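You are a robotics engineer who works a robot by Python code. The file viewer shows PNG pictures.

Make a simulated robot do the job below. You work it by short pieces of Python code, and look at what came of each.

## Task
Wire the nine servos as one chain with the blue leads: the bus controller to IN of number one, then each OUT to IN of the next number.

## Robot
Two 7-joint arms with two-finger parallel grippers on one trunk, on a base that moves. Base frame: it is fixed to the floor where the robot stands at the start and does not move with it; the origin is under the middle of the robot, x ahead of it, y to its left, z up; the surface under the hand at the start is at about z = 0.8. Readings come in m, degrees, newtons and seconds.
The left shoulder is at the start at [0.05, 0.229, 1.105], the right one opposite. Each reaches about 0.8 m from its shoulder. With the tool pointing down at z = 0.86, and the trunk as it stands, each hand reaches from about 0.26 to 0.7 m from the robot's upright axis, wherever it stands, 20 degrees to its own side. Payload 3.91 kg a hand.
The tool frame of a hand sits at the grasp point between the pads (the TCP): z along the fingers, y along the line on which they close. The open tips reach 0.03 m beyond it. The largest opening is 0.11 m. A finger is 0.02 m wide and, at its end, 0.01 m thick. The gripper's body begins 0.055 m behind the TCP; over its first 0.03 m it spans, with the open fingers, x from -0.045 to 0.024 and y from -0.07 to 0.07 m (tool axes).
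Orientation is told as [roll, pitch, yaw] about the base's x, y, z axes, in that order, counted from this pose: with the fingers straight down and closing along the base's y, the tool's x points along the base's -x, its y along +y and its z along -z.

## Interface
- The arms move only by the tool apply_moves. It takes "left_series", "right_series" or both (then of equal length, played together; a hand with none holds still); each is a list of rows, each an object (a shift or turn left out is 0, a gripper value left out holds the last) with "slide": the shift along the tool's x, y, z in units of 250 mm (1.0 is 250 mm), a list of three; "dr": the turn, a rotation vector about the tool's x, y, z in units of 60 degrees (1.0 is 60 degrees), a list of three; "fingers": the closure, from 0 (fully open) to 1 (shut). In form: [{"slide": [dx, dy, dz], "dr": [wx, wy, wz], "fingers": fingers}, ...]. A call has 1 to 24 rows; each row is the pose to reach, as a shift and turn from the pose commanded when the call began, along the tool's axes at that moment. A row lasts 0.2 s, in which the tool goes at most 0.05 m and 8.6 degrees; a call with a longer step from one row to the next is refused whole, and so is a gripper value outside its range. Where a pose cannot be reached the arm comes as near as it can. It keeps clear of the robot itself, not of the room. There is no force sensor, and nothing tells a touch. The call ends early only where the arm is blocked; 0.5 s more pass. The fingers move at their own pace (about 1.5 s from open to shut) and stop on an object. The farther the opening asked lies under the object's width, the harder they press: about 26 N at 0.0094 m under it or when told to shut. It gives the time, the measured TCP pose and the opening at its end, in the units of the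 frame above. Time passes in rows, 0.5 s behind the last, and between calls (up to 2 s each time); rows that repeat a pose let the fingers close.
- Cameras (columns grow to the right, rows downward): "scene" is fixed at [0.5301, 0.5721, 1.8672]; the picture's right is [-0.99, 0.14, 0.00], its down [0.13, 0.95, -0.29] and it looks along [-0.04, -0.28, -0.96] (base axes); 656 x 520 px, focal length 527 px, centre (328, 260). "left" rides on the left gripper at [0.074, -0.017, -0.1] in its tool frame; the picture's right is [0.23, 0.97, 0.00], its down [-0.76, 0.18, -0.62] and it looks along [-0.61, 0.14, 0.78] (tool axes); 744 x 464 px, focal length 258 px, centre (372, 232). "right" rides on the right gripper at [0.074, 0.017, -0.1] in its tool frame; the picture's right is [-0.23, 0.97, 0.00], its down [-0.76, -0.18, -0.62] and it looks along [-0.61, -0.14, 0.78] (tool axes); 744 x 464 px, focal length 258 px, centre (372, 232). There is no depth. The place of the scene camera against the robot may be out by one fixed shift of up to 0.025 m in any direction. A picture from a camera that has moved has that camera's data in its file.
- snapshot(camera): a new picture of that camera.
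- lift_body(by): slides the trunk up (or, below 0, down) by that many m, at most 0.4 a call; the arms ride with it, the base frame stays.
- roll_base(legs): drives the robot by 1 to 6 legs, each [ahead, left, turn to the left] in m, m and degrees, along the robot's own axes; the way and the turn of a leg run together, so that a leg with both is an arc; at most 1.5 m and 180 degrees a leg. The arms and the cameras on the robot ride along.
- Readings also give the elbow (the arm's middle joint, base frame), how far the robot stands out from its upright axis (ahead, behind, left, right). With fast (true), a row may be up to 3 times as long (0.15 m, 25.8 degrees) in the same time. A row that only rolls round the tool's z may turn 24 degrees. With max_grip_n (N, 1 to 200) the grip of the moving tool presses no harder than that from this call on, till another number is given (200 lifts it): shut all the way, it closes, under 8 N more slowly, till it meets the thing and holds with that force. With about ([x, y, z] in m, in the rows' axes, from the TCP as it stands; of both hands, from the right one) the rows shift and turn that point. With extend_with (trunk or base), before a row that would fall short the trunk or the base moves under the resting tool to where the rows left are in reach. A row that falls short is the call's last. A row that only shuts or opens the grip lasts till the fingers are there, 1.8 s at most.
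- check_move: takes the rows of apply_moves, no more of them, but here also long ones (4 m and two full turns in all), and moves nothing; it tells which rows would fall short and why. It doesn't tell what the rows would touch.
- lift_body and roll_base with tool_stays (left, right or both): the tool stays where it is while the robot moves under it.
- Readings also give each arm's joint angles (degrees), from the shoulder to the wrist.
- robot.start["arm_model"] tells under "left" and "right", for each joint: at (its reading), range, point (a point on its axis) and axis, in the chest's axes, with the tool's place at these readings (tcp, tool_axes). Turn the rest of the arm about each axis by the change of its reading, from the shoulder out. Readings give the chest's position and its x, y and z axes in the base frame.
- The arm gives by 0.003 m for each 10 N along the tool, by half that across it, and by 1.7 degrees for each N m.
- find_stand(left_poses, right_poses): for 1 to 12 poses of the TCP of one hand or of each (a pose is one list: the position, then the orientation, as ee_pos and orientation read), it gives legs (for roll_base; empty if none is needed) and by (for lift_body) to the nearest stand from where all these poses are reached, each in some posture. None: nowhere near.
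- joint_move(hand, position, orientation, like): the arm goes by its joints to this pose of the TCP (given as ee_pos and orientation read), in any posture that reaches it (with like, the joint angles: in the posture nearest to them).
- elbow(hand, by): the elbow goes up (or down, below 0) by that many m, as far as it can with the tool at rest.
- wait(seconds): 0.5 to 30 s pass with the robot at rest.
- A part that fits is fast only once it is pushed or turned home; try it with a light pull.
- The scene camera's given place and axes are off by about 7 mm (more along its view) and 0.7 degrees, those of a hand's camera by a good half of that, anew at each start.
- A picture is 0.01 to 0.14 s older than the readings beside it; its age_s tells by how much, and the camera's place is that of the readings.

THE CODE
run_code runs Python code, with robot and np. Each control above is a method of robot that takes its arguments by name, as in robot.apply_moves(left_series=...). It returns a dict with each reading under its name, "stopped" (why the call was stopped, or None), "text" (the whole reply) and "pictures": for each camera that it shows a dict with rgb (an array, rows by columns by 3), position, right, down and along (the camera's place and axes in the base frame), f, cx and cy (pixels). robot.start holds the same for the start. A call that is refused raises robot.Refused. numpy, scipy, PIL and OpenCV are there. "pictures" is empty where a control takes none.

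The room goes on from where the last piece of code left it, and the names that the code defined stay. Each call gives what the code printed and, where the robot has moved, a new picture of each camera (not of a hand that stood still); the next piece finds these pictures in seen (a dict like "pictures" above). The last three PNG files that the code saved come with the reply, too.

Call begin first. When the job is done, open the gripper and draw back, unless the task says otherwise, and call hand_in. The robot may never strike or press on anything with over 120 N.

Request:
begin()

```text
The code runs in /workdir/runs/start0.
time: 0.0
left_ee_pos: [0.2964, 0.4088, 1.1254]
left_orientation: [0.0, 0.2, -0.1]
left_finger_gap: 0.11
left_joint angles: [19.3, 113.5, 6.6, 113.1, 122.1, -104.3, 24.5]
left_elbow: [0.0282, 0.5136, 1.2321]
right_ee_pos: [0.4162, 0.0104, 1.1271]
right_orientation: [0.0, 0.1, 0.0]
right_finger_gap: 0.1099
right_joint angles: [106.2, 8.4, -71.0, 82.0, -75.9, 112.7, -100.9]
right_elbow: [0.3458, -0.2548, 1.1972]
trunk travel left (down, up): [-0.325, 0.178]
robot x, y, heading: [-0.0008, -0.001, 0.1]
stands out: [0.461, 0.295, 0.583, 0.321]
chest position: [0.0003, -0.0014, 1.1052]
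chest axes: [[1.0, 0.0, 0.0], [0.0, 1.0, 0.0], [0.0, 0.0, 1.0]]
at 0 s; pictures: scene, right, left
```

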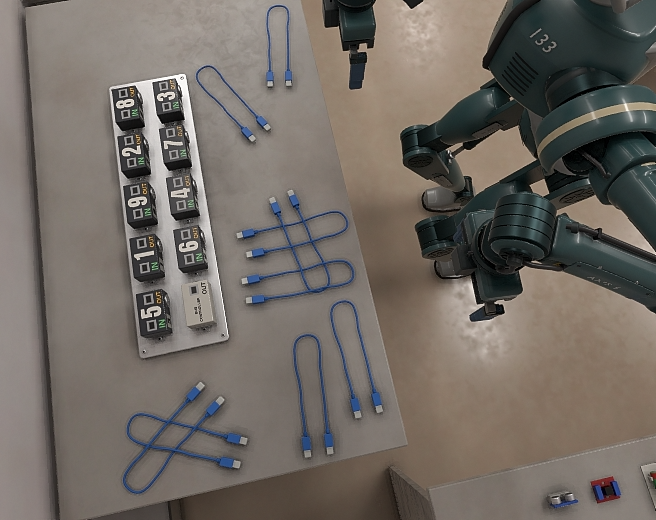

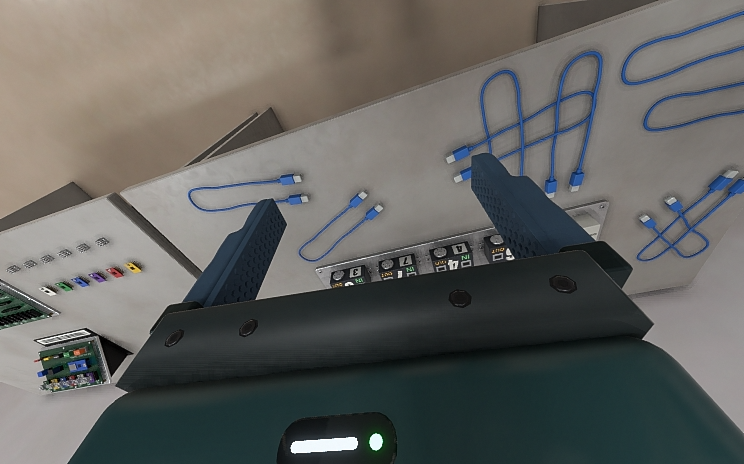

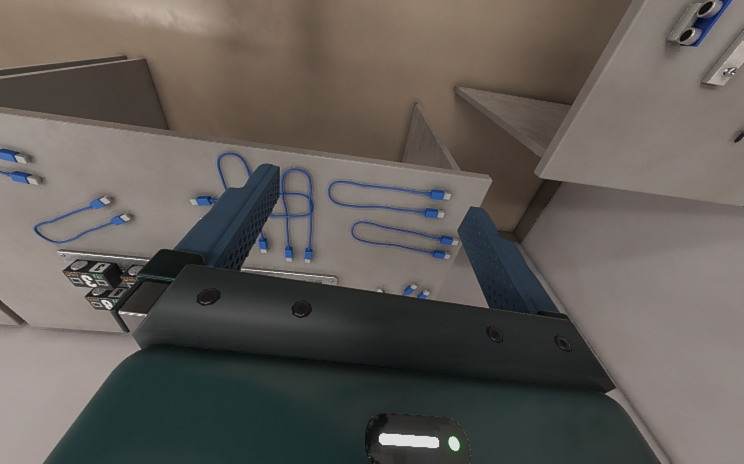

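```python
import json, os, time
from PIL import Image
s=robot.start
print(s.keys())
for k,v in s.items():
    if k not in('pictures','text'): print(k,v)
for k,p in s['pictures'].items():
    print(k,{a:b for a,b in p.items() if a!='rgb'})
im=Image.fromarray(s['pictures']['scene']['rgb'])
im.crop((90,60,250,370)).resize((800,1550),Image.LANCZOS).save('a.png')
im.resize((1640,1300),Image.LANCZOS).save('b.png')
print(os.listdir('.'))
print([x for x in dir(robot) if not x.startswith('_')])
```

```text
dict_keys(['stopped', 'text', 'time', 'left_ee_pos', 'left_orientation', 'left_finger_gap', 'left_joint angles', 'left_elbow', 'right_ee_pos', 'right_orientation', 'right_finger_gap', 'right_joint angles', 'right_elbow', 'trunk travel left (down, up)', 'robot x, y, heading', 'stands out', 'chest position', 'chest axes', 'pictures', 'arm_model'])
stopped None
time 0.0
left_ee_pos [0.2964, 0.4088, 1.1254]
left_orientation [0.0, 0.2, -0.1]
left_finger_gap 0.11
left_joint angles [19.3, 113.5, 6.6, 113.1, 122.1, -104.3, 24.5]
left_elbow [0.0282, 0.5136, 1.2321]
right_ee_pos [0.4162, 0.0104, 1.1271]
right_orientation [0.0, 0.1, 0.0]
right_finger_gap 0.1099
right_joint angles [106.2, 8.4, -71.0, 82.0, -75.9, 112.7, -100.9]
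right_elbow [0.3458, -0.2548, 1.1972]
trunk travel left (down, up) [-0.325, 0.178]
robot x, y, heading [-0.0008, -0.001, 0.1]
stands out [0.461, 0.295, 0.583, 0.321]
chest position [0.0003, -0.0014, 1.1052]
chest axes [[1.0, 0.0, 0.0], [0.0, 1.0, 0.0], [0.0, 0.0, 1.0]]
arm_model {'left': {'at': [19.32, 113.53, 6.64, 113.11, 122.07, -104.28, 24.52], 'range': [[-66.0, 170.0], [-23.0, 147.0], [-147.0, 147.0], [2.0, 144.0], [-164.0, 164.0], [-115.0, 115.0], [-172.0, 172.0]], 'point': [[0.05, 0.1646, 0.0], [0.05, 0.229, 0.0], [0.0377, 0.3143, 0.035], [0.0271, 0.5123, 0.1254], [0.1164, 0.4902, 0.1593], [0.2963, 0.4081, 0.2096], [0.2963, 0.4081, 0.1546]], 'axis': [[0.0, -1.0, 0.0], [0.9437, 0.0, 0.3309], [0.1321, -0.9169, -0.3767], [0.4105, 0.3965, -0.8211], [-0.8817, 0.4023, -0.2464], [-0.4151, -0.9098, -0.0003], [0.0, -0.0003, 1.0]], 'slides': [False, False, False, False, False, False, False], 'tcp': [0.2963, 0.4082, 0.0196], 'tool_axes': [[-1.0, 0.0001, 0.0], [0.0001, 1.0, 0.0003], [0.0, 0.0003, -1.0]]}, 'right': {'at': [106.17, 8.44, -71.02, 82.02, -75.93, 112.7, -100.88], 'range': [[-66.0, 170.0], [-23.0, 147.0], [-147.0, 147.0], [2.0, 144.0], [-164.0, 164.0], [-115.0, 115.0], [-172.0, 172.0]], 'point': [[0.05, -0.1646, 0.0], [0.05, -0.229, 0.0], [0.1384, -0.2427, 0.0256], [0.3454, -0.2558, 0.0924], [0.3808, -0.1743, 0.134], [0.4163, 0.0105, 0.2127], [0.4163, 0.0105, 0.1577]], 'axis': [[0.0, -1.0, 0.0], [0.2786, 0.0, -0.9604], [0.95, -0.1468, 0.2755], [-0.3093, -0.3218, 0.8949], [0.1742, 0.9059, 0.386], [-0.982, 0.1888, 0.0001], [-0.0001, 0.0001, -1.0]], 'slides': [False, False, False, False, False, False, False], 'tcp': [0.4163, 0.0105, 0.0227], 'tool_axes': [[-1.0, 0.0001, 0.0001], [0.0001, 1.0, 0.0001], [-0.0001, 0.0001, -1.0]]}}
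scene {'position': array([0.5301, 0.5721, 1.8672]), 'right': array([-0.9902,  0.14  ,  0.    ]), 'down': array([ 0.1342,  0.949 , -0.2855]), 'along': array([-0.04  , -0.2827, -0.9584]), 'f': 527.1, 'cx': 328.0, 'cy': 260.0, 'age_s': 0.032}
right {'position': array([0.3434, 0.0274, 1.2286]), 'right': array([2.268e-01, 9.739e-01, 1.000e-04]), 'down': array([ 0.7619, -0.1775,  0.6229]), 'along': array([ 0.6067, -0.1411, -0.7823]), 'f': 257.7, 'cx': 372.0, 'cy': 232.0, 'age_s': 0.042}
left {'position': array([0.2234, 0.3915, 1.2251]), 'right': array([-2.280e-01,  9.737e-01,  7.000e-04]), 'down': array([0.7612, 0.1778, 0.6236]), 'along': array([ 0.607 ,  0.1428, -0.7817]), 'f': 257.7, 'cx': 372.0, 'cy': 232.0, 'age_s': 0.023}
['now.json', '.link', '.new', 'a.png', '.mark', '.shown', 'printed.txt', 'pics', 'b.png']
['Refused', 'start']
at 0 s; pictures: a.png, b.png
```

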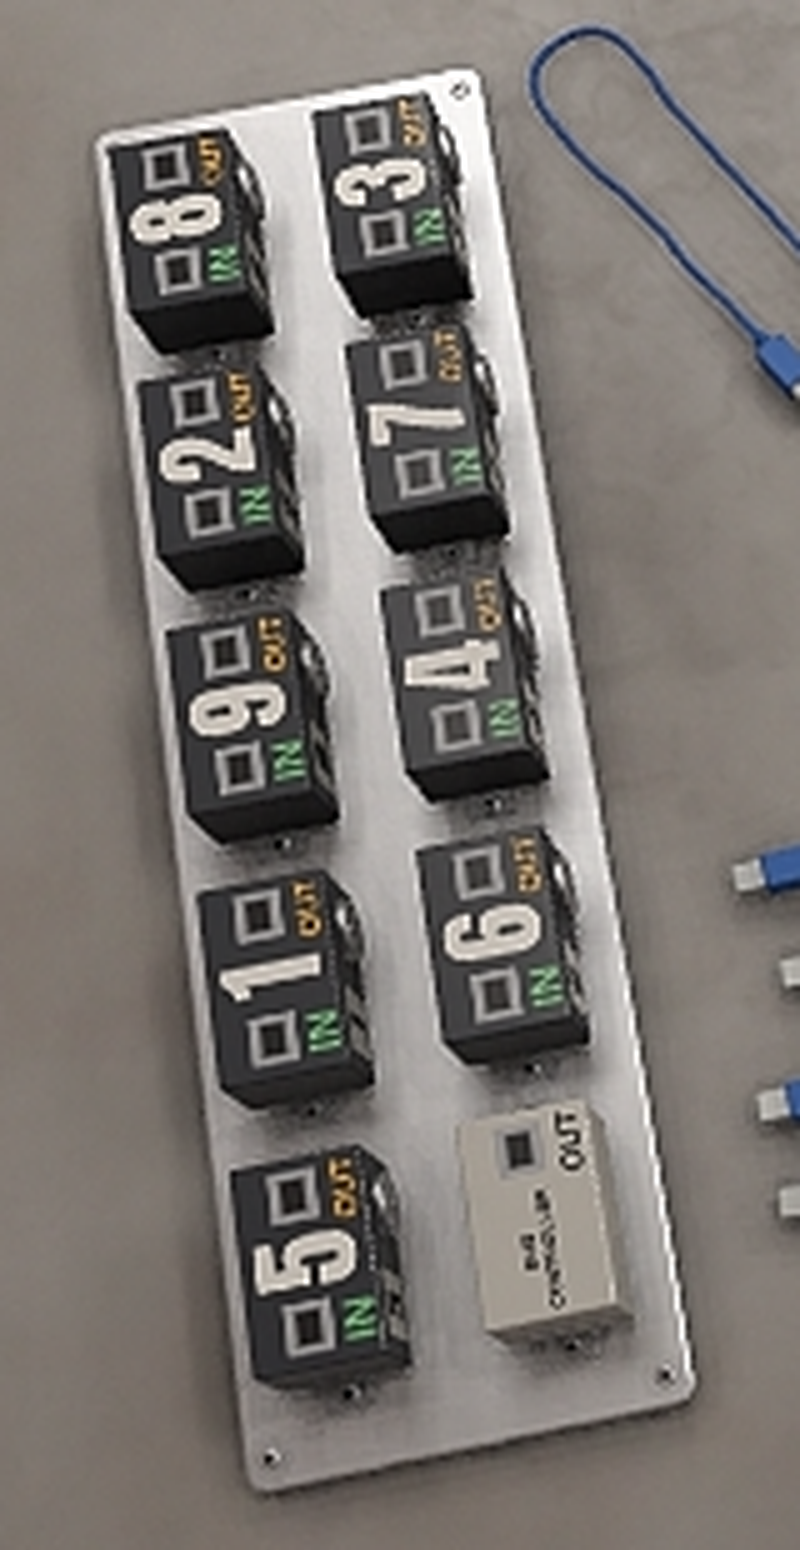

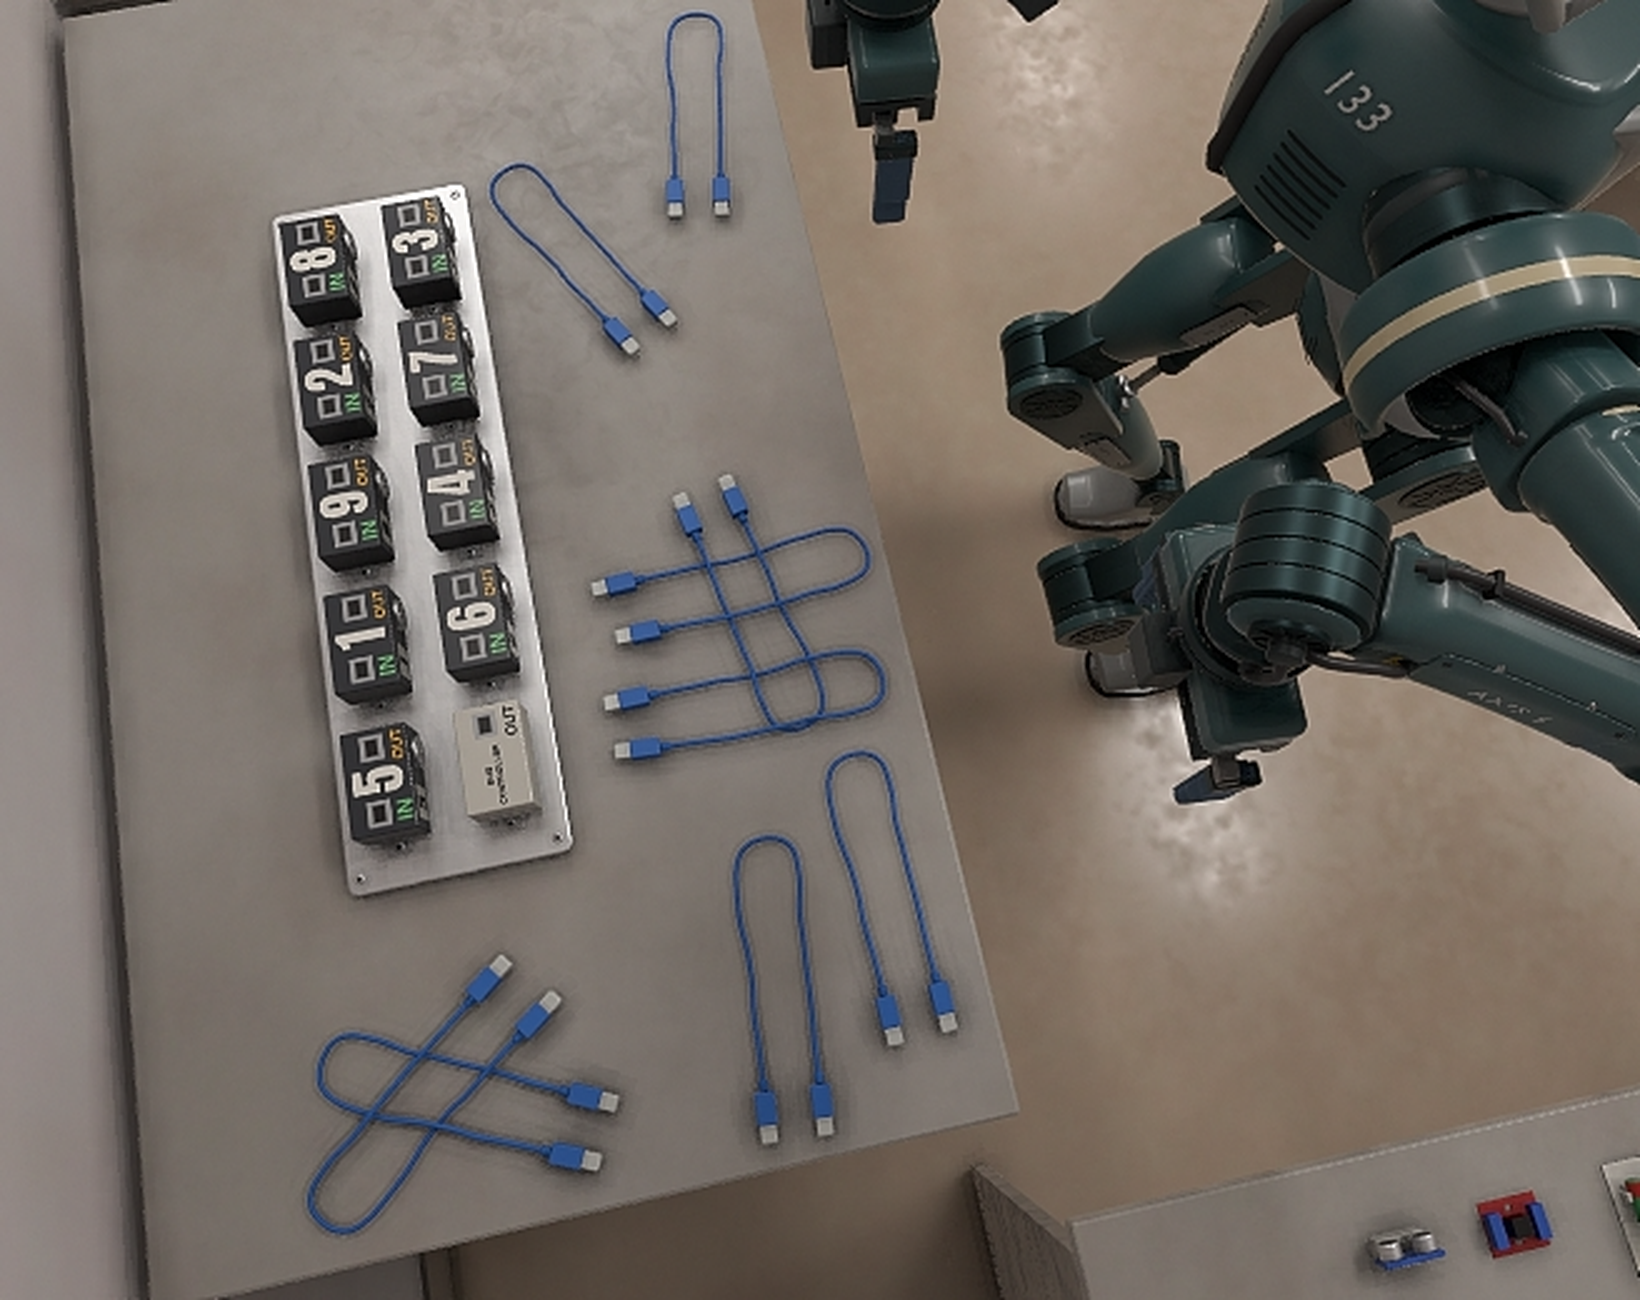

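```python
lib = r'''
import numpy as np, cv2, time
from PIL import Image, ImageDraw
from scipy.spatial.transform import Rotation as Rot
np.set_printoptions(precision=4, suppress=True, linewidth=160)
R0=np.diag([-1.,1,-1])
def ori2R(o): return Rot.from_euler('xyz',o,degrees=True).as_matrix()@R0
def R2ori(R): return Rot.from_matrix(R@R0.T).as_euler('xyz',degrees=True)
def ray(p,u,v):
    d=np.array(p['along'])+np.array(p['right'])*(u-p['cx'])/p['f']+np.array(p['down'])*(v-p['cy'])/p['f']
    return np.array(p['position']),d/np.linalg.norm(d)
def onz(p,u,v,z):
    o,d=ray(p,u,v); return o+d*(z-o[2])/d[2]
def proj(p,X):
    X=np.array(X,float)-np.array(p['position'])
    z=X@np.array(p['along'])
    return np.stack([p['cx']+p['f']*(X@np.array(p['right']))/z, p['cy']+p['f']*(X@np.array(p['down']))/z],-1)
def tri(rays):
    A=np.zeros((3,3));b=np.zeros(3)
    for o,d in rays:
        M=np.eye(3)-np.outer(d,d);A+=M;b+=M@o
    X=np.linalg.solve(A,b)
    return X,[float(np.linalg.norm(np.cross(X-o,d))) for o,d in rays]
def crop(p,box,k,name,grid=0):
    rgb=p['rgb'] if isinstance(p,dict) else p
    im=Image.fromarray(rgb).crop(box); im=im.resize((int(im.width*k),int(im.height*k)),Image.BICUBIC)
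    if grid:
        d=ImageDraw.Draw(im)
        for x in range((box[0]//grid+1)*grid,box[2],grid):
            d.line([((x-box[0])*k,0),((x-box[0])*k,8)],fill='yellow'); d.text(((x-box[0])*k+2,8),str(x),fill='yellow')
        for y in range((box[1]//grid+1)*grid,box[3],grid):
            d.line([(0,(y-box[1])*k),(8,(y-box[1])*k)],fill='yellow'); d.text((10,(y-box[1])*k-4),str(y),fill='yellow')
    if name: im.save(name)
    return im
'''
open('lib.py','w').write(lib); exec(lib)
S0=s['pictures']['scene']; 
for n,(u,v) in dict(c1=(272,218),c2=(464,184),c3=(573,850),c4=(350,896),tA=(1018,1111),tB=(752,0),tC=(150,1299),tD=(65,15)).items():
    print(n,onz(S0,u/2.5,v/2.5,0.8))
pl=dict(A1=(674,197),A2=(722,195),B1=(620,335),B2=(658,308),C1=(687,513),C2=(733,497),D1=(615,585),D2=(638,632),E1=(627,699),E2=(638,747),F1=(889,1018),F2=(943,1005),G1=(767,1117),G2=(823,1108),H1=(490,980),H2=(538,1016),I1=(593,1098),I2=(576,1158))
for n,(u,v) in pl.items(): print(n,onz(S0,u/2.5,v/2.5,0.805))
so={'8o':(165,166),'8i':(178,270),'2o':(195,402),'2i':(210,512),'9o':(226,653),'9i':(241,768),'1o':(258,915),'1i':(274,1040),'5o':(293,1195),'5i':(309,1328),'3o':(368,130),'3i':(385,232),'7o':(403,363),'7i':(421,472),'4o':(439,610),'4i':(457,727),'6o':(478,872),'6i':(497,995),'Co':(521,1150)}
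for n,(u,v) in so.items(): print(n,onz(S0,90+u/5,60+v/5,0.85))
```

```text
c1 [ 0.9346 -0.2325  0.8   ]
c2 [ 0.7542 -0.2445  0.8   ]
c3 [0.7069 0.3964 0.8   ]
c4 [0.8869 0.4081 0.8   ]
tA [0.3871 0.643  0.8   ]
tB [ 0.4582 -0.4174  0.8   ]
tC [1.0443 0.6823 0.8   ]
tD [ 1.1316 -0.4943  0.8   ]
A1 [ 0.5592 -0.1989  0.805 ]
A2 [ 0.5144 -0.1948  0.805 ]
B1 [ 0.6234 -0.0613  0.805 ]
B2 [ 0.5864 -0.084   0.805 ]
C1 [0.5827 0.1198 0.805 ]
C2 [0.5413 0.1105 0.805 ]
D1 [0.6509 0.177  0.805 ]
D2 [0.6357 0.2216 0.805 ]
E1 [0.6507 0.2784 0.805 ]
E2 [0.6458 0.3203 0.805 ]
F1 [0.4745 0.5615 0.805 ]
F2 [0.4313 0.5578 0.805 ]
G1 [0.5776 0.6202 0.805 ]
G2 [0.5345 0.6198 0.805 ]
H1 [0.7793 0.4895 0.805 ]
H2 [0.7442 0.5219 0.805 ]
I1 [0.7074 0.588  0.805 ]
I2 [0.724 0.629 0.805]
8o [ 0.8847 -0.1749  0.85  ]
8i [ 0.8807 -0.1212  0.85  ]
2o [ 0.8754 -0.055   0.85  ]
2i [ 0.8709 -0.0013  0.85  ]
9o [0.8665 0.0652 0.85  ]
9i [0.8622 0.118  0.85  ]
1o [0.8579 0.1833 0.85  ]
1i [0.8536 0.2372 0.85  ]
5o [0.8489 0.302  0.85  ]
5i [0.845  0.3558 0.85  ]
3o [ 0.7944 -0.1808  0.85  ]
3i [ 0.7897 -0.1276  0.85  ]
7o [ 0.7854 -0.0614  0.85  ]
7i [ 0.7807 -0.0077  0.85  ]
4o [0.7769 0.058  0.85  ]
4i [0.7727 0.1122 0.85  ]
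6o [0.7681 0.1773 0.85  ]
6i [0.7639 0.2309 0.85  ]
Co [0.7587 0.2963 0.85  ]
at 0 s; pictures: none, as the robot has not moved
```

```python
lib2 = r'''
class ST: pass
def upd(r):
    st.last=r
    for h in('left','right'):
        if h+'_ee_pos' in r:
            st.meas[h]=(np.array(r[h+'_ee_pos']),ori2R(r[h+'_orientation']))
            st.gap[h]=r[h+'_finger_gap']; st.q[h]=r[h+'_joint angles']
    if 'chest position' in r: st.chest=np.array(r['chest position'])
    if 'robot x, y, heading' in r: st.base=np.array(r['robot x, y, heading'])
    if r.get('stopped'): print('STOPPED:',r['stopped'])
    return r
def sync(h=None):
    for k in ([h] if h else ['left','right']): st.cmd[k]=(st.meas[k][0].copy(),st.meas[k][1].copy())
def interp(P0,R0_,P1,R1,vs=0.04,ws=7.5,nmin=1):
    rv=Rot.from_matrix(R0_.T@R1).as_rotvec()
    n=max(nmin,int(np.ceil(np.linalg.norm(P1-P0)/vs-1e-9)),int(np.ceil(np.degrees(np.linalg.norm(rv))/ws-1e-9)))
    return [(P0+(P1-P0)*i/n,R0_@Rot.from_rotvec(rv*i/n).as_matrix()) for i in range(1,n+1)]
def rows_of(h,poses,f=None):
    P0,Rc=st.cmd[h]; out=[]
    for P,R in poses:
        d={'slide':(Rc.T@(P-P0)/0.25).tolist(),'dr':(np.degrees(Rot.from_matrix(Rc.T@R).as_rotvec())/60).tolist()}
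        if f is not None: d['fingers']=float(f)
        out.append(d)
    return out
def g2f(g): return float(np.clip(1-g/0.11,0,1))
def play(h,poses,f=None,**kw):
    r=None
    i=0
    while i<len(poses):
        ch=poses[i:i+20]; i+=20
        r=upd(robot.apply_moves(**{h+'_series':rows_of(h,ch,f)},**kw))
        st.cmd[h]=(ch[-1][0].copy(),ch[-1][1].copy())
        e=np.linalg.norm(st.meas[h][0]-ch[-1][0]); ea=np.degrees(Rot.from_matrix(st.meas[h][1].T@ch[-1][1]).magnitude())
        if r.get('stopped') or e>0.012 or ea>4:
            print('DEVIATION',round(e,4),round(ea,2)); print(r['text']); sync(h); raise RuntimeError('move failed')
    return r
def go(h,P=None,R=None,f=None,vs=0.04,ws=7.5,nmin=1,**kw):
    P0,Rc=st.cmd[h]
    P=P0 if P is None else np.array(P,float); R=Rc if R is None else (ori2R(R) if np.ndim(R)==1 else R)
    return play(h,interp(P0,Rc,P,R,vs,ws,nmin),f,**kw)
def chk(h,P,R):
    R=ori2R(R) if np.ndim(R)==1 else R
    r=robot.check_move(**{h+'_series':rows_of(h,[(np.array(P,float),R)])}); return r['text']
def show(h):
    P,R=st.meas[h]; Pc,Rc=st.cmd[h]
    print(h,'P',P,'ori',R2ori(R).round(1),'err mm',((P-Pc)*1e3).round(1),'deg',np.degrees(Rot.from_matrix(R@Rc.T).as_rotvec()).round(2),'gap',st.gap[h],'q',st.q[h])
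def snap(c):
    r=robot.snapshot(camera=c); p=r['pictures'][c]
    if c!='scene': p['meas']=st.meas[c]; p['cmd']=st.cmd[c]; p['gap']=st.gap[c]; p['hand']=c; p['base']=st.base.copy()
    return p
'''
open('lib2.py','w').write(lib2); exec(lib2)
st=ST(); st.meas={};st.cmd={};st.gap={};st.q={}
upd(robot.start); sync()
for h in('left','right'): st.cmd[h]=(st.cmd[h][0],ori2R([0,0,0]))
print(chk('right',[0.62,-0.07,0.88],[0,0,0]))
r=go('right',[0.62,-0.07,0.89],[0,0,0]); show('right'); print(r['text']); print(r['pictures'].keys())
```

```text
every row is in reach
right P [ 0.6223 -0.0731  0.8889] ori [0.1 0.3 0. ] err mm [ 2.3 -3.1 -1.1] deg [ 0.1  0.3 -0. ] gap 0.1099 q [88.8, 1.9, -94.5, 34.8, -86.8, 86.6, -147.2]
time: 2.3
left_ee_pos: [0.2962, 0.4088, 1.1254]
left_orientation: [0.0, 0.2, -0.1]
left_finger_gap: 0.11
left_joint angles: [19.2, 113.6, 6.8, 113.0, 122.2, -104.3, 24.5]
left_elbow: [0.0282, 0.5136, 1.2321]
right_ee_pos: [0.6223, -0.0731, 0.8889]
right_orientation: [0.1, 0.3, 0.0]
right_finger_gap: 0.1099
right_joint angles: [88.8, 1.9, -94.5, 34.8, -86.8, 86.6, -147.2]
right_elbow: [0.357, -0.2199, 1.0958]
right joints allow a turn about the tool's z of: [320.0, -20.0]
trunk travel left (down, up): [-0.325, 0.178]
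robot x, y, heading: [-0.0008, -0.001, 0.1]
stands out: [0.67, 0.295, 0.583, 0.295]
chest position: [-0.0, 0.0012, 1.1046]
chest axes: [[1.0, 0.0, 0.0001], [0.0, 1.0, -0.0001], [-0.0001, 0.0001, 1.0]]
dict_keys([])
at 2 s; pictures: scene, right
```

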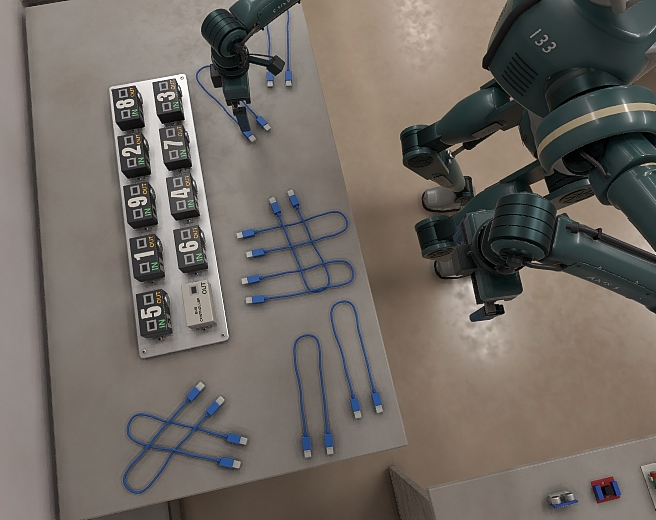

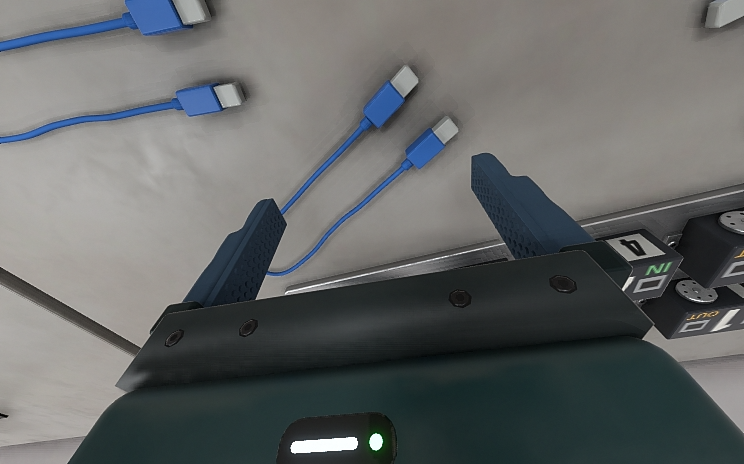

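```python
upd(robot.wait(seconds=1)); show('right')
p1=snap('right'); print({a:b for a,b in p1.items() if a!='rgb'})
crop(p1,(340,50,480,180),8,'a.png',grid=20)
crop(p1,(110,0,260,130),8,'b.png',grid=20)
crop(p1,(590,190,744,350),7,'c.png',grid=20)
```

```text
right P [ 0.6224 -0.0729  0.889 ] ori [ 0.   0.  -0.1] err mm [ 2.4 -2.9 -1. ] deg [ 0.   0.  -0.1] gap 0.1099 q [88.9, 2.1, -94.6, 35.2, -86.9, 86.5, -146.9]
{'position': array([ 0.5484, -0.0556,  0.9891]), 'right': array([ 0.227 ,  0.9739, -0.0009]), 'down': array([ 0.7617, -0.1769,  0.6233]), 'along': array([ 0.6068, -0.1422, -0.7821]), 'f': 257.7, 'cx': 372.0, 'cy': 232.0, 'age_s': 0.019, 'meas': (array([ 0.6224, -0.0729,  0.889 ]), array([[-1.    ,  0.0017,  0.    ],
       [ 0.0017,  1.    ,  0.    ],
       [ 0.    ,  0.    , -1.    ]])), 'cmd': (array([ 0.62, -0.07,  0.89]), array([[-1.,  0.,  0.],
       [ 0.,  1.,  0.],
       [ 0.,  0., -1.]])), 'gap': 0.1099, 'hand': 'right', 'base': array([-0.0008, -0.001 ,  0.1   ])}
at 3 s; pictures: scene, a.png, b.png, c.png
```

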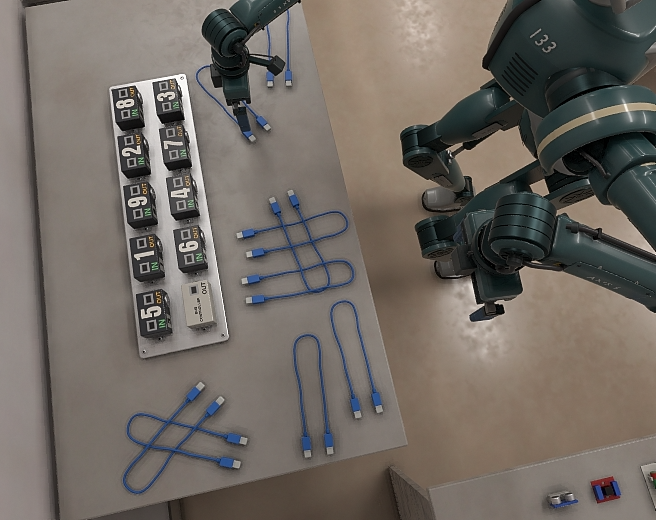

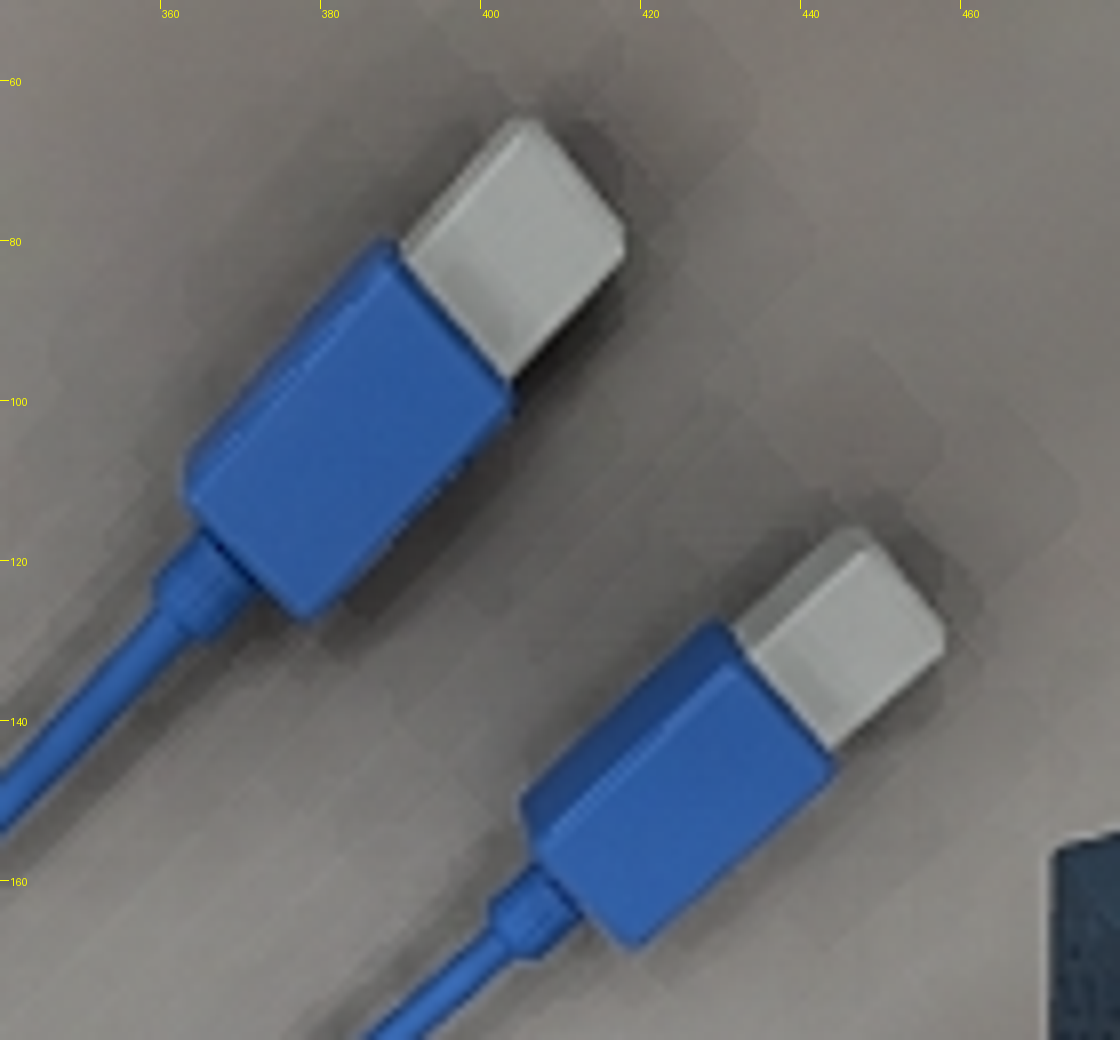

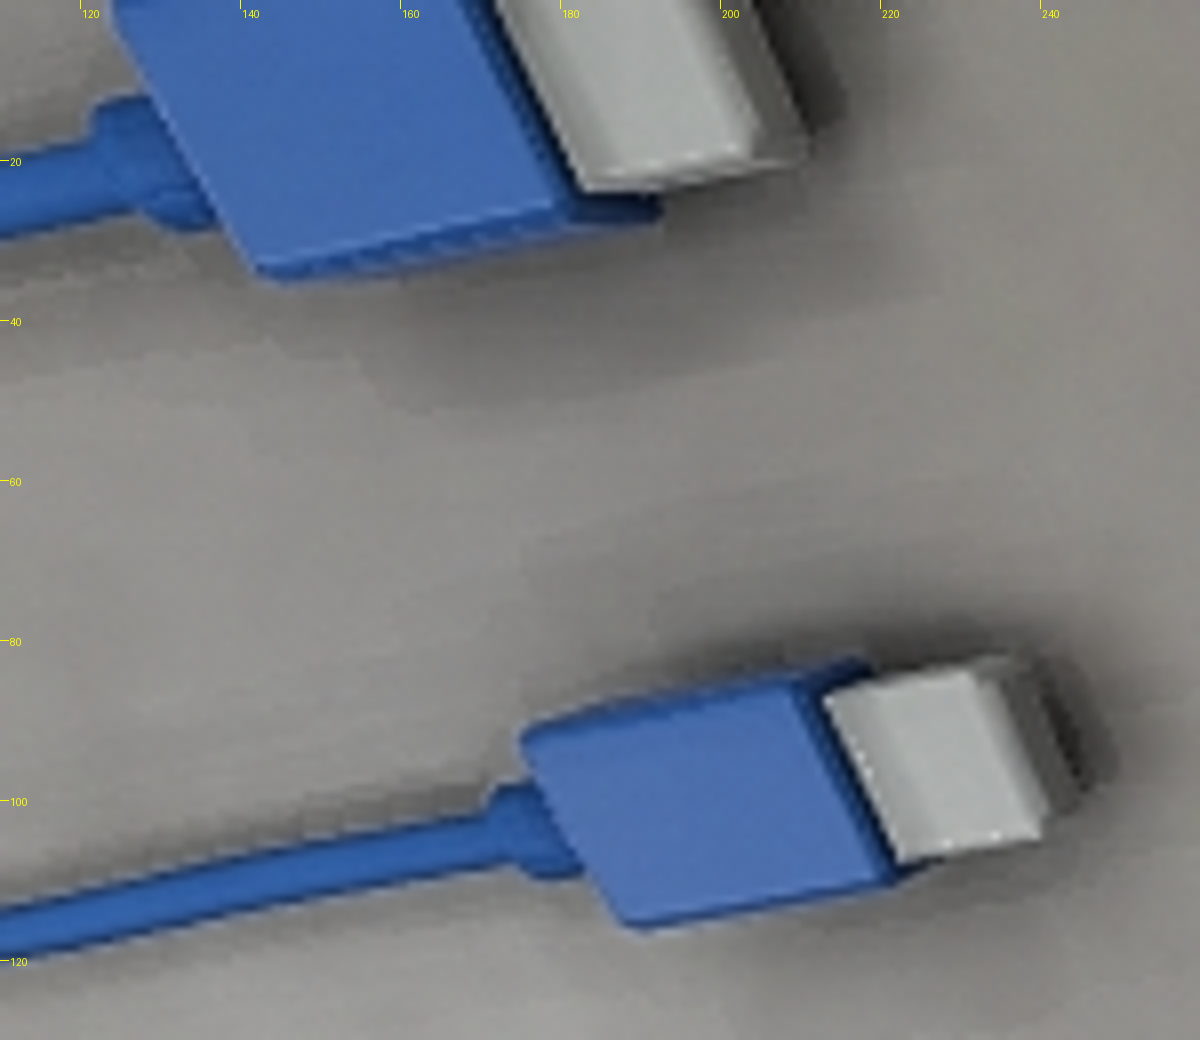

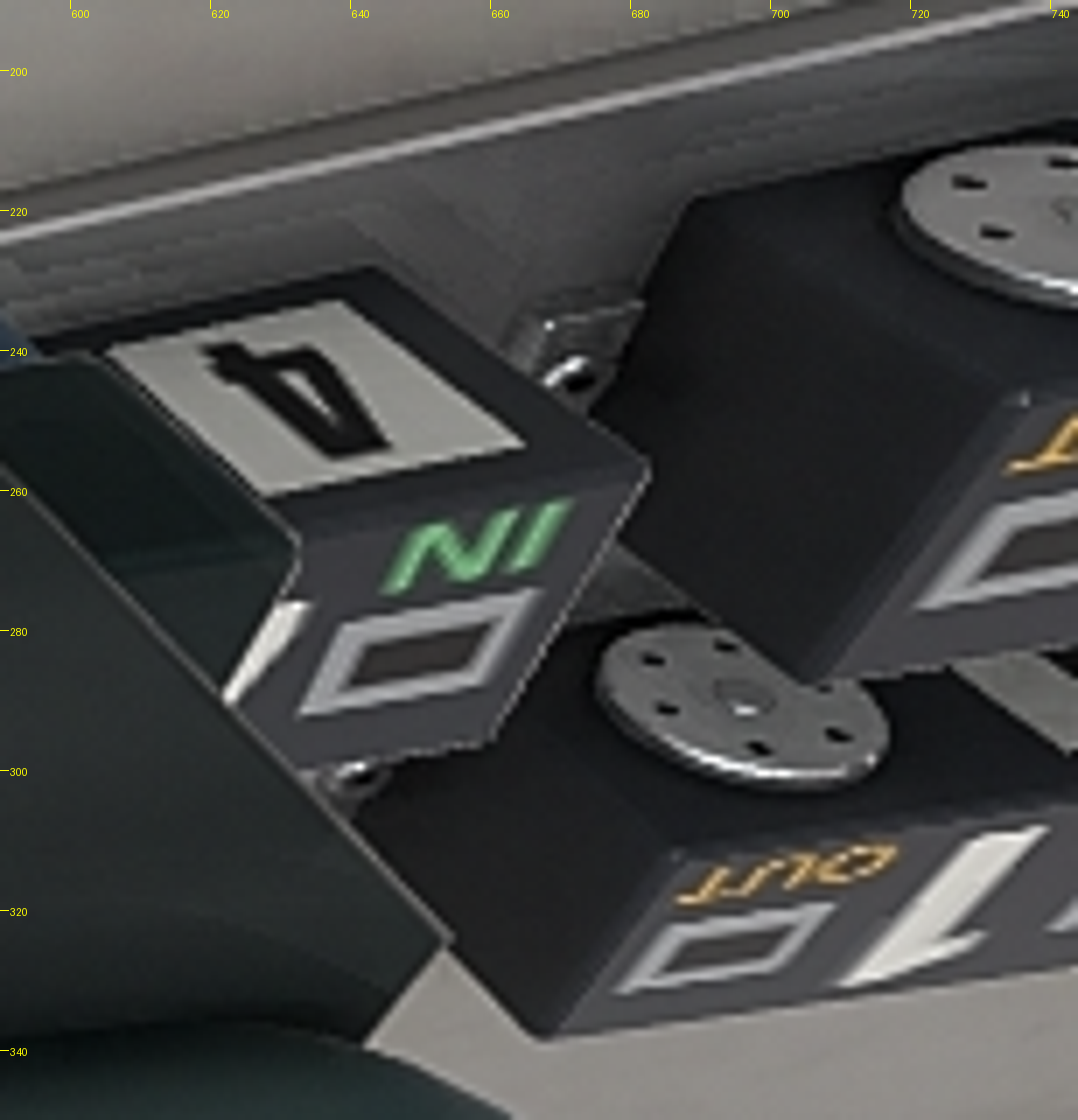

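```python
views=[p1]
for P,o in [([0.62,-0.07,0.90],[0,0,0]),([0.57,-0.07,0.90],[0,0,0]),([0.57,-0.17,0.90],[0,0,0]),([0.57,-0.17,0.96],[0,0,0]),([0.62,-0.07,0.89],[0,0,0])]:
    r=go('right',P,o); show('right'); print(r['chest position'],r['robot x, y, heading'])
    upd(robot.wait(seconds=0.6)); show('right'); views.append(snap('right'))
```

```text
right P [ 0.6223 -0.0724  0.8989] ori [ 0.   0.  -0.1] err mm [ 2.3 -2.4 -1.1] deg [ 0.   0.  -0.1] gap 0.1099 q [89.8, 2.0, -94.3, 35.2, -86.6, 87.4, -146.9]
[-0.0, 0.0011, 1.1046] [-0.0008, -0.001, 0.1]
right P [ 0.6223 -0.0725  0.8987] ori [ 0.   0.  -0.1] err mm [ 2.3 -2.5 -1.3] deg [ 0.   0.  -0.1] gap 0.1099 q [89.8, 1.9, -94.3, 35.1, -86.6, 87.3, -146.9]
right P [ 0.5693 -0.07    0.8993] ori [ 0.1 -0.2 -0. ] err mm [-0.7  0.  -0.7] deg [ 0.1 -0.2  0. ] gap 0.1099 q [90.9, 13.3, -94.6, 62.0, -87.4, 86.4, -131.4]
[-0.0, 0.001, 1.1046] [-0.0008, -0.001, 0.1]
right P [ 0.5697 -0.0702  0.8994] ori [0. 0. 0.] err mm [-0.3 -0.2 -0.6] deg [0. 0. 0.] gap 0.1099 q [90.8, 13.2, -94.5, 61.6, -87.2, 86.6, -131.7]
right P [ 0.57   -0.1709  0.9036] ori [0.1 0.  0.1] err mm [ 0.  -0.9  3.6] deg [0.1 0.  0.1] gap 0.1099 q [91.2, 27.8, -94.3, 69.5, -87.6, 86.8, -138.4]
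[0.0001, 0.0012, 1.1046] [-0.0008, -0.001, 0.1]
right P [ 0.5702 -0.1708  0.9037] ori [0. 0. 0.] err mm [ 0.2 -0.8  3.7] deg [0. 0. 0.] gap 0.1099 q [91.3, 27.7, -94.4, 69.4, -87.6, 86.9, -138.4]
right P [ 0.5713 -0.1725  0.9628] ori [0. 0. 0.] err mm [ 1.3 -2.5  2.8] deg [0. 0. 0.] gap 0.1099 q [96.3, 27.5, -92.1, 68.6, -85.1, 92.8, -138.9]
[0.0001, 0.0011, 1.1046] [-0.0008, -0.001, 0.1]
right P [ 0.5709 -0.1721  0.9623] ori [0. 0. 0.] err mm [ 0.9 -2.1  2.3] deg [0. 0. 0.] gap 0.1099 q [96.3, 27.4, -92.1, 68.6, -85.1, 92.8, -138.8]
right P [ 0.6183 -0.0703  0.8929] ori [0.  0.1 0. ] err mm [-1.7 -0.3  2.9] deg [0.  0.1 0. ] gap 0.1099 q [89.0, 2.5, -93.6, 37.1, -87.7, 87.1, -145.4]
[-0.0, 0.0008, 1.1046] [-0.0008, -0.001, 0.1]
right P [ 0.6185 -0.0699  0.8933] ori [0. 0. 0.] err mm [-1.5  0.1  3.3] deg [0. 0. 0.] gap 0.1099 q [89.0, 2.6, -93.6, 37.3, -87.7, 87.0, -145.3]
at 11 s; pictures: scene, right
```

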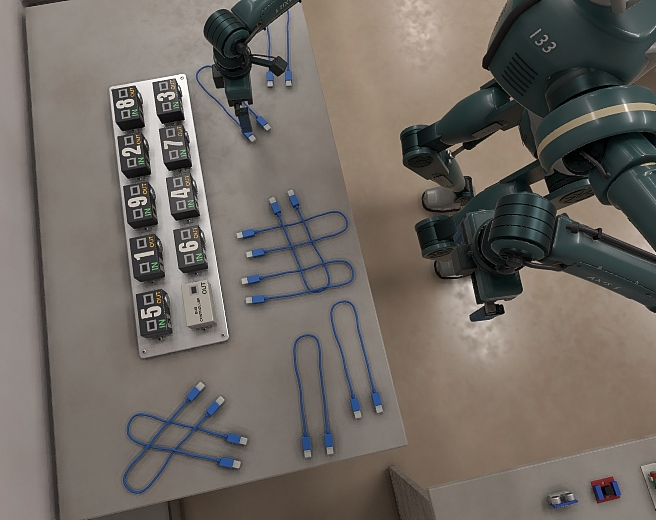

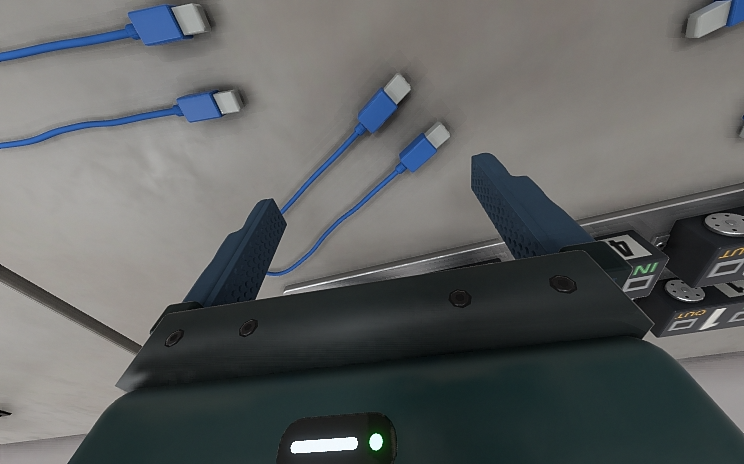

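```python
T=np.array([0.62,-0.07,0.89])
for i in range(5):
    e=T-st.meas['right'][0]
    r=go('right',st.cmd['right'][0]+e); print('resid',((st.meas['right'][0]-T)*1e3).round(1),end=' '); show('right')
for d in [(1,0,0),(1,0,0),(1,0,0),(-1,0,0),(-1,0,0),(-1,0,0),(0,1,0),(0,1,0),(0,-1,0),(0,-1,0),(0,0,1),(0,0,1),(0,0,-1),(0,0,-1)]:
    r=go('right',st.cmd['right'][0]+np.array(d)*1e-3); print(d,'resid',((st.meas['right'][0]-T)*1e3).round(1),R2ori(st.meas['right'][1]).round(1))
upd(robot.wait(seconds=5)); print('resid',((st.meas['right'][0]-T)*1e3).round(1))
views.append(snap('right'))
```

```text
resid [ 1.7  1.2 -0.4] right P [ 0.6217 -0.0688  0.8896] ori [0. 0. 0.] err mm [0.2 1.3 2.9] deg [0. 0. 0.] gap 0.1099 q [88.6, 1.9, -93.7, 35.7, -87.8, 86.7, -146.2]
resid [ 0.2 -1.  -1.4] right P [ 0.6202 -0.071   0.8886] ori [0. 0. 0.] err mm [0.4 0.3 1.5] deg [0. 0. 0.] gap 0.1099 q [88.6, 2.5, -93.7, 36.9, -87.8, 86.7, -145.6]
resid [-0.1  0.1 -0.3] right P [ 0.6199 -0.0699  0.8897] ori [0. 0. 0.] err mm [0.3 0.4 1.2] deg [0. 0. 0.] gap 0.1099 q [88.7, 2.5, -93.7, 36.9, -87.8, 86.8, -145.7]
resid [-0.1  0.2 -0.2] right P [ 0.6199 -0.0698  0.8898] ori [0. 0. 0.] err mm [0.2 0.6 1. ] deg [0. 0. 0.] gap 0.1099 q [88.8, 2.5, -93.7, 36.9, -87.8, 86.8, -145.7]
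resid [-0.1  0.2 -0.2] right P [ 0.6199 -0.0698  0.8898] ori [0. 0. 0.] err mm [0.1 0.8 0.8] deg [0. 0. 0.] gap 0.1099 q [88.8, 2.5, -93.7, 36.9, -87.8, 86.8, -145.7]
(1, 0, 0) resid [ 0.5 -1.2  1.1] [0. 0. 0.]
(1, 0, 0) resid [ 2.6 -1.   0.2] [0. 0. 0.]
(1, 0, 0) resid [3.1 0.3 0.2] [0. 0. 0.]
(-1, 0, 0) resid [1.8 0.4 0.8] [0. 0. 0.]
(-1, 0, 0) resid [ 1.  -1.5 -0.1] [0. 0. 0.]
(-1, 0, 0) resid [-0.2 -0.3 -1. ] [0. 0. 0.]
(0, 1, 0) resid [ 0.5  0.2 -1.4] [0. 0. 0.]
(0, 1, 0) resid [ 0.3  0.7 -0.7] [0. 0. 0.]
(0, -1, 0) resid [-0.1 -0.2  0. ] [0. 0. 0.]
(0, -1, 0) resid [ 0.   0.8 -1.4] [0. 0. 0.]
(0, 0, 1) resid [1.  0.9 0.3] [0. 0. 0.]
(0, 0, 1) resid [ 0.3 -2.1  1.8] [0. 0. 0.]
(0, 0, -1) resid [ 0.8 -1.6  0.7] [0. 0. 0.]
(0, 0, -1) resid [0.2 0.1 1.3] [0. 0. 0.]
resid [0.1 0.2 1.3]
at 25 s; pictures: scene
```

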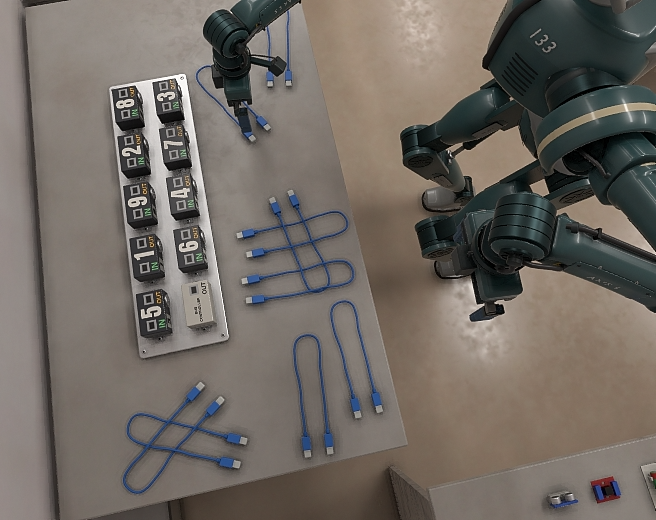

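```python
def gray(p): 
    a=p['rgb'].astype(np.float32); return a[...,2]-a[...,0]*0.7
ref=snap('right')
pts=np.array([[385,105],[425,150],[200,105],[160,25],[400,85],[650,282],[730,268]],np.float32)
def track(p0,p1,pts):
    g0=cv2.cvtColor(p0['rgb'],cv2.COLOR_RGB2GRAY); g1=cv2.cvtColor(p1['rgb'],cv2.COLOR_RGB2GRAY)
    q,stt,err=cv2.calcOpticalFlowPyrLK(g0,g1,pts.reshape(-1,1,2),None,winSize=(35,35),maxLevel=2,criteria=(3,50,0.001))
    return q.reshape(-1,2)
zs=[0.81]*5+[0.85]*2
X=np.array([onz(ref,u,v,z) for (u,v),z in zip(pts,zs)])
from scipy.optimize import least_squares
c0=st.cmd['right'][0].copy(); m0=st.meas['right'][0].copy()
for d in [(1,0,0),(1,0,0),(1,0,0),(-1,0,0),(-1,0,0),(-1,0,0),(0,1,0),(0,1,0),(0,-1,0),(0,-1,0),(0,0,1),(0,0,1),(0,0,-1),(0,0,-1),(0,0,10),(0,0,-10),(10,0,0),(-10,0,0)]:
    r=go('right',st.cmd['right'][0]+np.array(d)*1e-3); p=snap('right'); q=track(ref,p,pts)
    sol=least_squares(lambda t:(proj(ref,X-t*1e-3)-q)[:5].ravel(),np.zeros(3))
    print('cmd',((st.cmd['right'][0]-c0)*1e3).round(1),'read',((st.meas['right'][0]-m0)*1e3).round(1),'camread',((p['position']-ref['position'])*1e3).round(1),'img',sol.x.round(2),np.abs(sol.fun).max().round(2))
```

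```text
cmd [1. 0. 0.] read [ 1.8 -1.6 -1.1] camread [ 2.  -0.3  0.6] img [ 1.11 -0.36  0.15] 0.17
cmd [2. 0. 0.] read [ 1.8  0.8 -2.5] camread [ 1.3  1.4 -1.3] img [ 2.11  0.66 -0.84] 0.36
cmd [3. 0. 0.] read [ 2.  -1.8 -1.2] camread [ 2.8 -0.4 -0.2] img [ 2.8  -0.03 -0.82] 0.17
cmd [2. 0. 0.] read [ 1.2 -0.6 -2.5] camread [ 2.4  1.1 -1.2] img [ 2.03  0.79 -0.97] 0.21
cmd [1. 0. 0.] read [ 0.2  0.  -0.8] camread [-0.1 -0.8 -0.4] img [ 0.11 -0.05 -0.04] 0.09
cmd [0. 0. 0.] read [ 0.2  0.1 -0.8] camread [ 0.  -0.7 -0.3] img [ 0.04 -0.    0.04] 0.06
cmd [0. 1. 0.] read [-0.1  0.7 -1.1] camread [-1.3  0.3 -0.3] img [-0.81  1.18 -0.95] 0.1
cmd [0. 2. 0.] read [-1.   0.7 -1.3] camread [-0.5  1.7  0. ] img [-0.68  2.02 -0.27] 0.15
cmd [0. 1. 0.] read [-1.7 -0.1 -0.6] camread [ 0.2  0.4 -0.4] img [-0.88  1.29 -0.1 ] 0.11
cmd [0. 0. 0.] read [-1.2 -1.1 -1.4] camread [ 0.1  0.2 -0.5] img [0.08 0.09 0.1 ] 0.11
cmd [0. 0. 1.] read [-0.6 -0.7  0.5] camread [1.2 0.1 2.6] img [-0.05  0.17  0.99] 0.06
cmd [0. 0. 2.] read [-0.6 -0.7  0.6] camread [1.3 0.1 2.7] img [-0.05  0.16  1.05] 0.1
cmd [0. 0. 1.] read [-0.5 -0.8  0.6] camread [1.3 0.1 2.7] img [0.01 0.17 1.13] 0.14
cmd [0. 0. 0.] read [ 0.4 -0.9 -0.9] camread [ 1.3 -0.7  0.7] img [ 0.12 -0.03  0.08] 0.07
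cmd [ 0.  0. 10.] read [-1.3 -2.5  8.9] camread [-1.1 -1.7 10.3] img [-0.64 -0.57  8.95] 0.51
cmd [0. 0. 0.] read [-1.5 -2.  -1.8] camread [-2.5 -2.5 -1.2] img [-1.74 -1.82 -0.65] 0.36
cmd [10.  0.  0.] read [ 8.3 -1.2 -2.9] camread [ 8.2 -1.3 -1.3] img [ 7.91 -0.35 -0.13] 1.95
cmd [0. 0. 0.] read [-0.7 -1.6 -0.8] camread [-1.  -0.2 -0.1] img [-1.14 -0.35 -0.83] 0.08
at 35 s; pictures: scene
```

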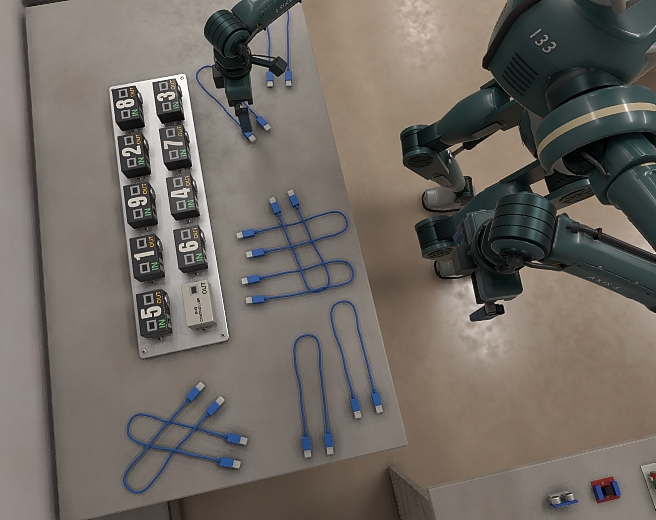

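```python
go('right',[0.50,-0.15,1.05],[0,0,0])
def roll(legs,**kw):
    r=upd(robot.roll_base(legs=legs,**kw)); sync(); return r
r=roll([[0.15,0.0,0]]); print(r['text'])
```

```text
time: 37.8
left_ee_pos: [0.4446, 0.4088, 1.1243]
left_orientation: [0.0, 0.2, 0.0]
left_finger_gap: 0.11
left_joint angles: [19.2, 113.6, 6.8, 113.0, 122.2, -104.3, 24.5]
left_elbow: [0.1754, 0.5121, 1.2286]
right_ee_pos: [0.6537, -0.1469, 1.052]
right_orientation: [0.0, 0.0, 0.1]
right_finger_gap: 0.1099
right_joint angles: [104.4, 31.3, -86.1, 83.7, -78.8, 102.5, -126.0]
right_elbow: [0.4669, -0.373, 1.1728]
trunk travel left (down, up): [-0.324, 0.179]
robot x, y, heading: [0.149, -0.0039, 0.1]
stands out: [0.552, 0.295, 0.583, 0.437]
chest position: [0.1491, -0.001, 1.1049]
chest axes: [[1.0, 0.0023, -0.0004], [-0.0023, 1.0, 0.0], [0.0004, 0.0, 1.0]]
at 38 s; pictures: scene, right, left
```

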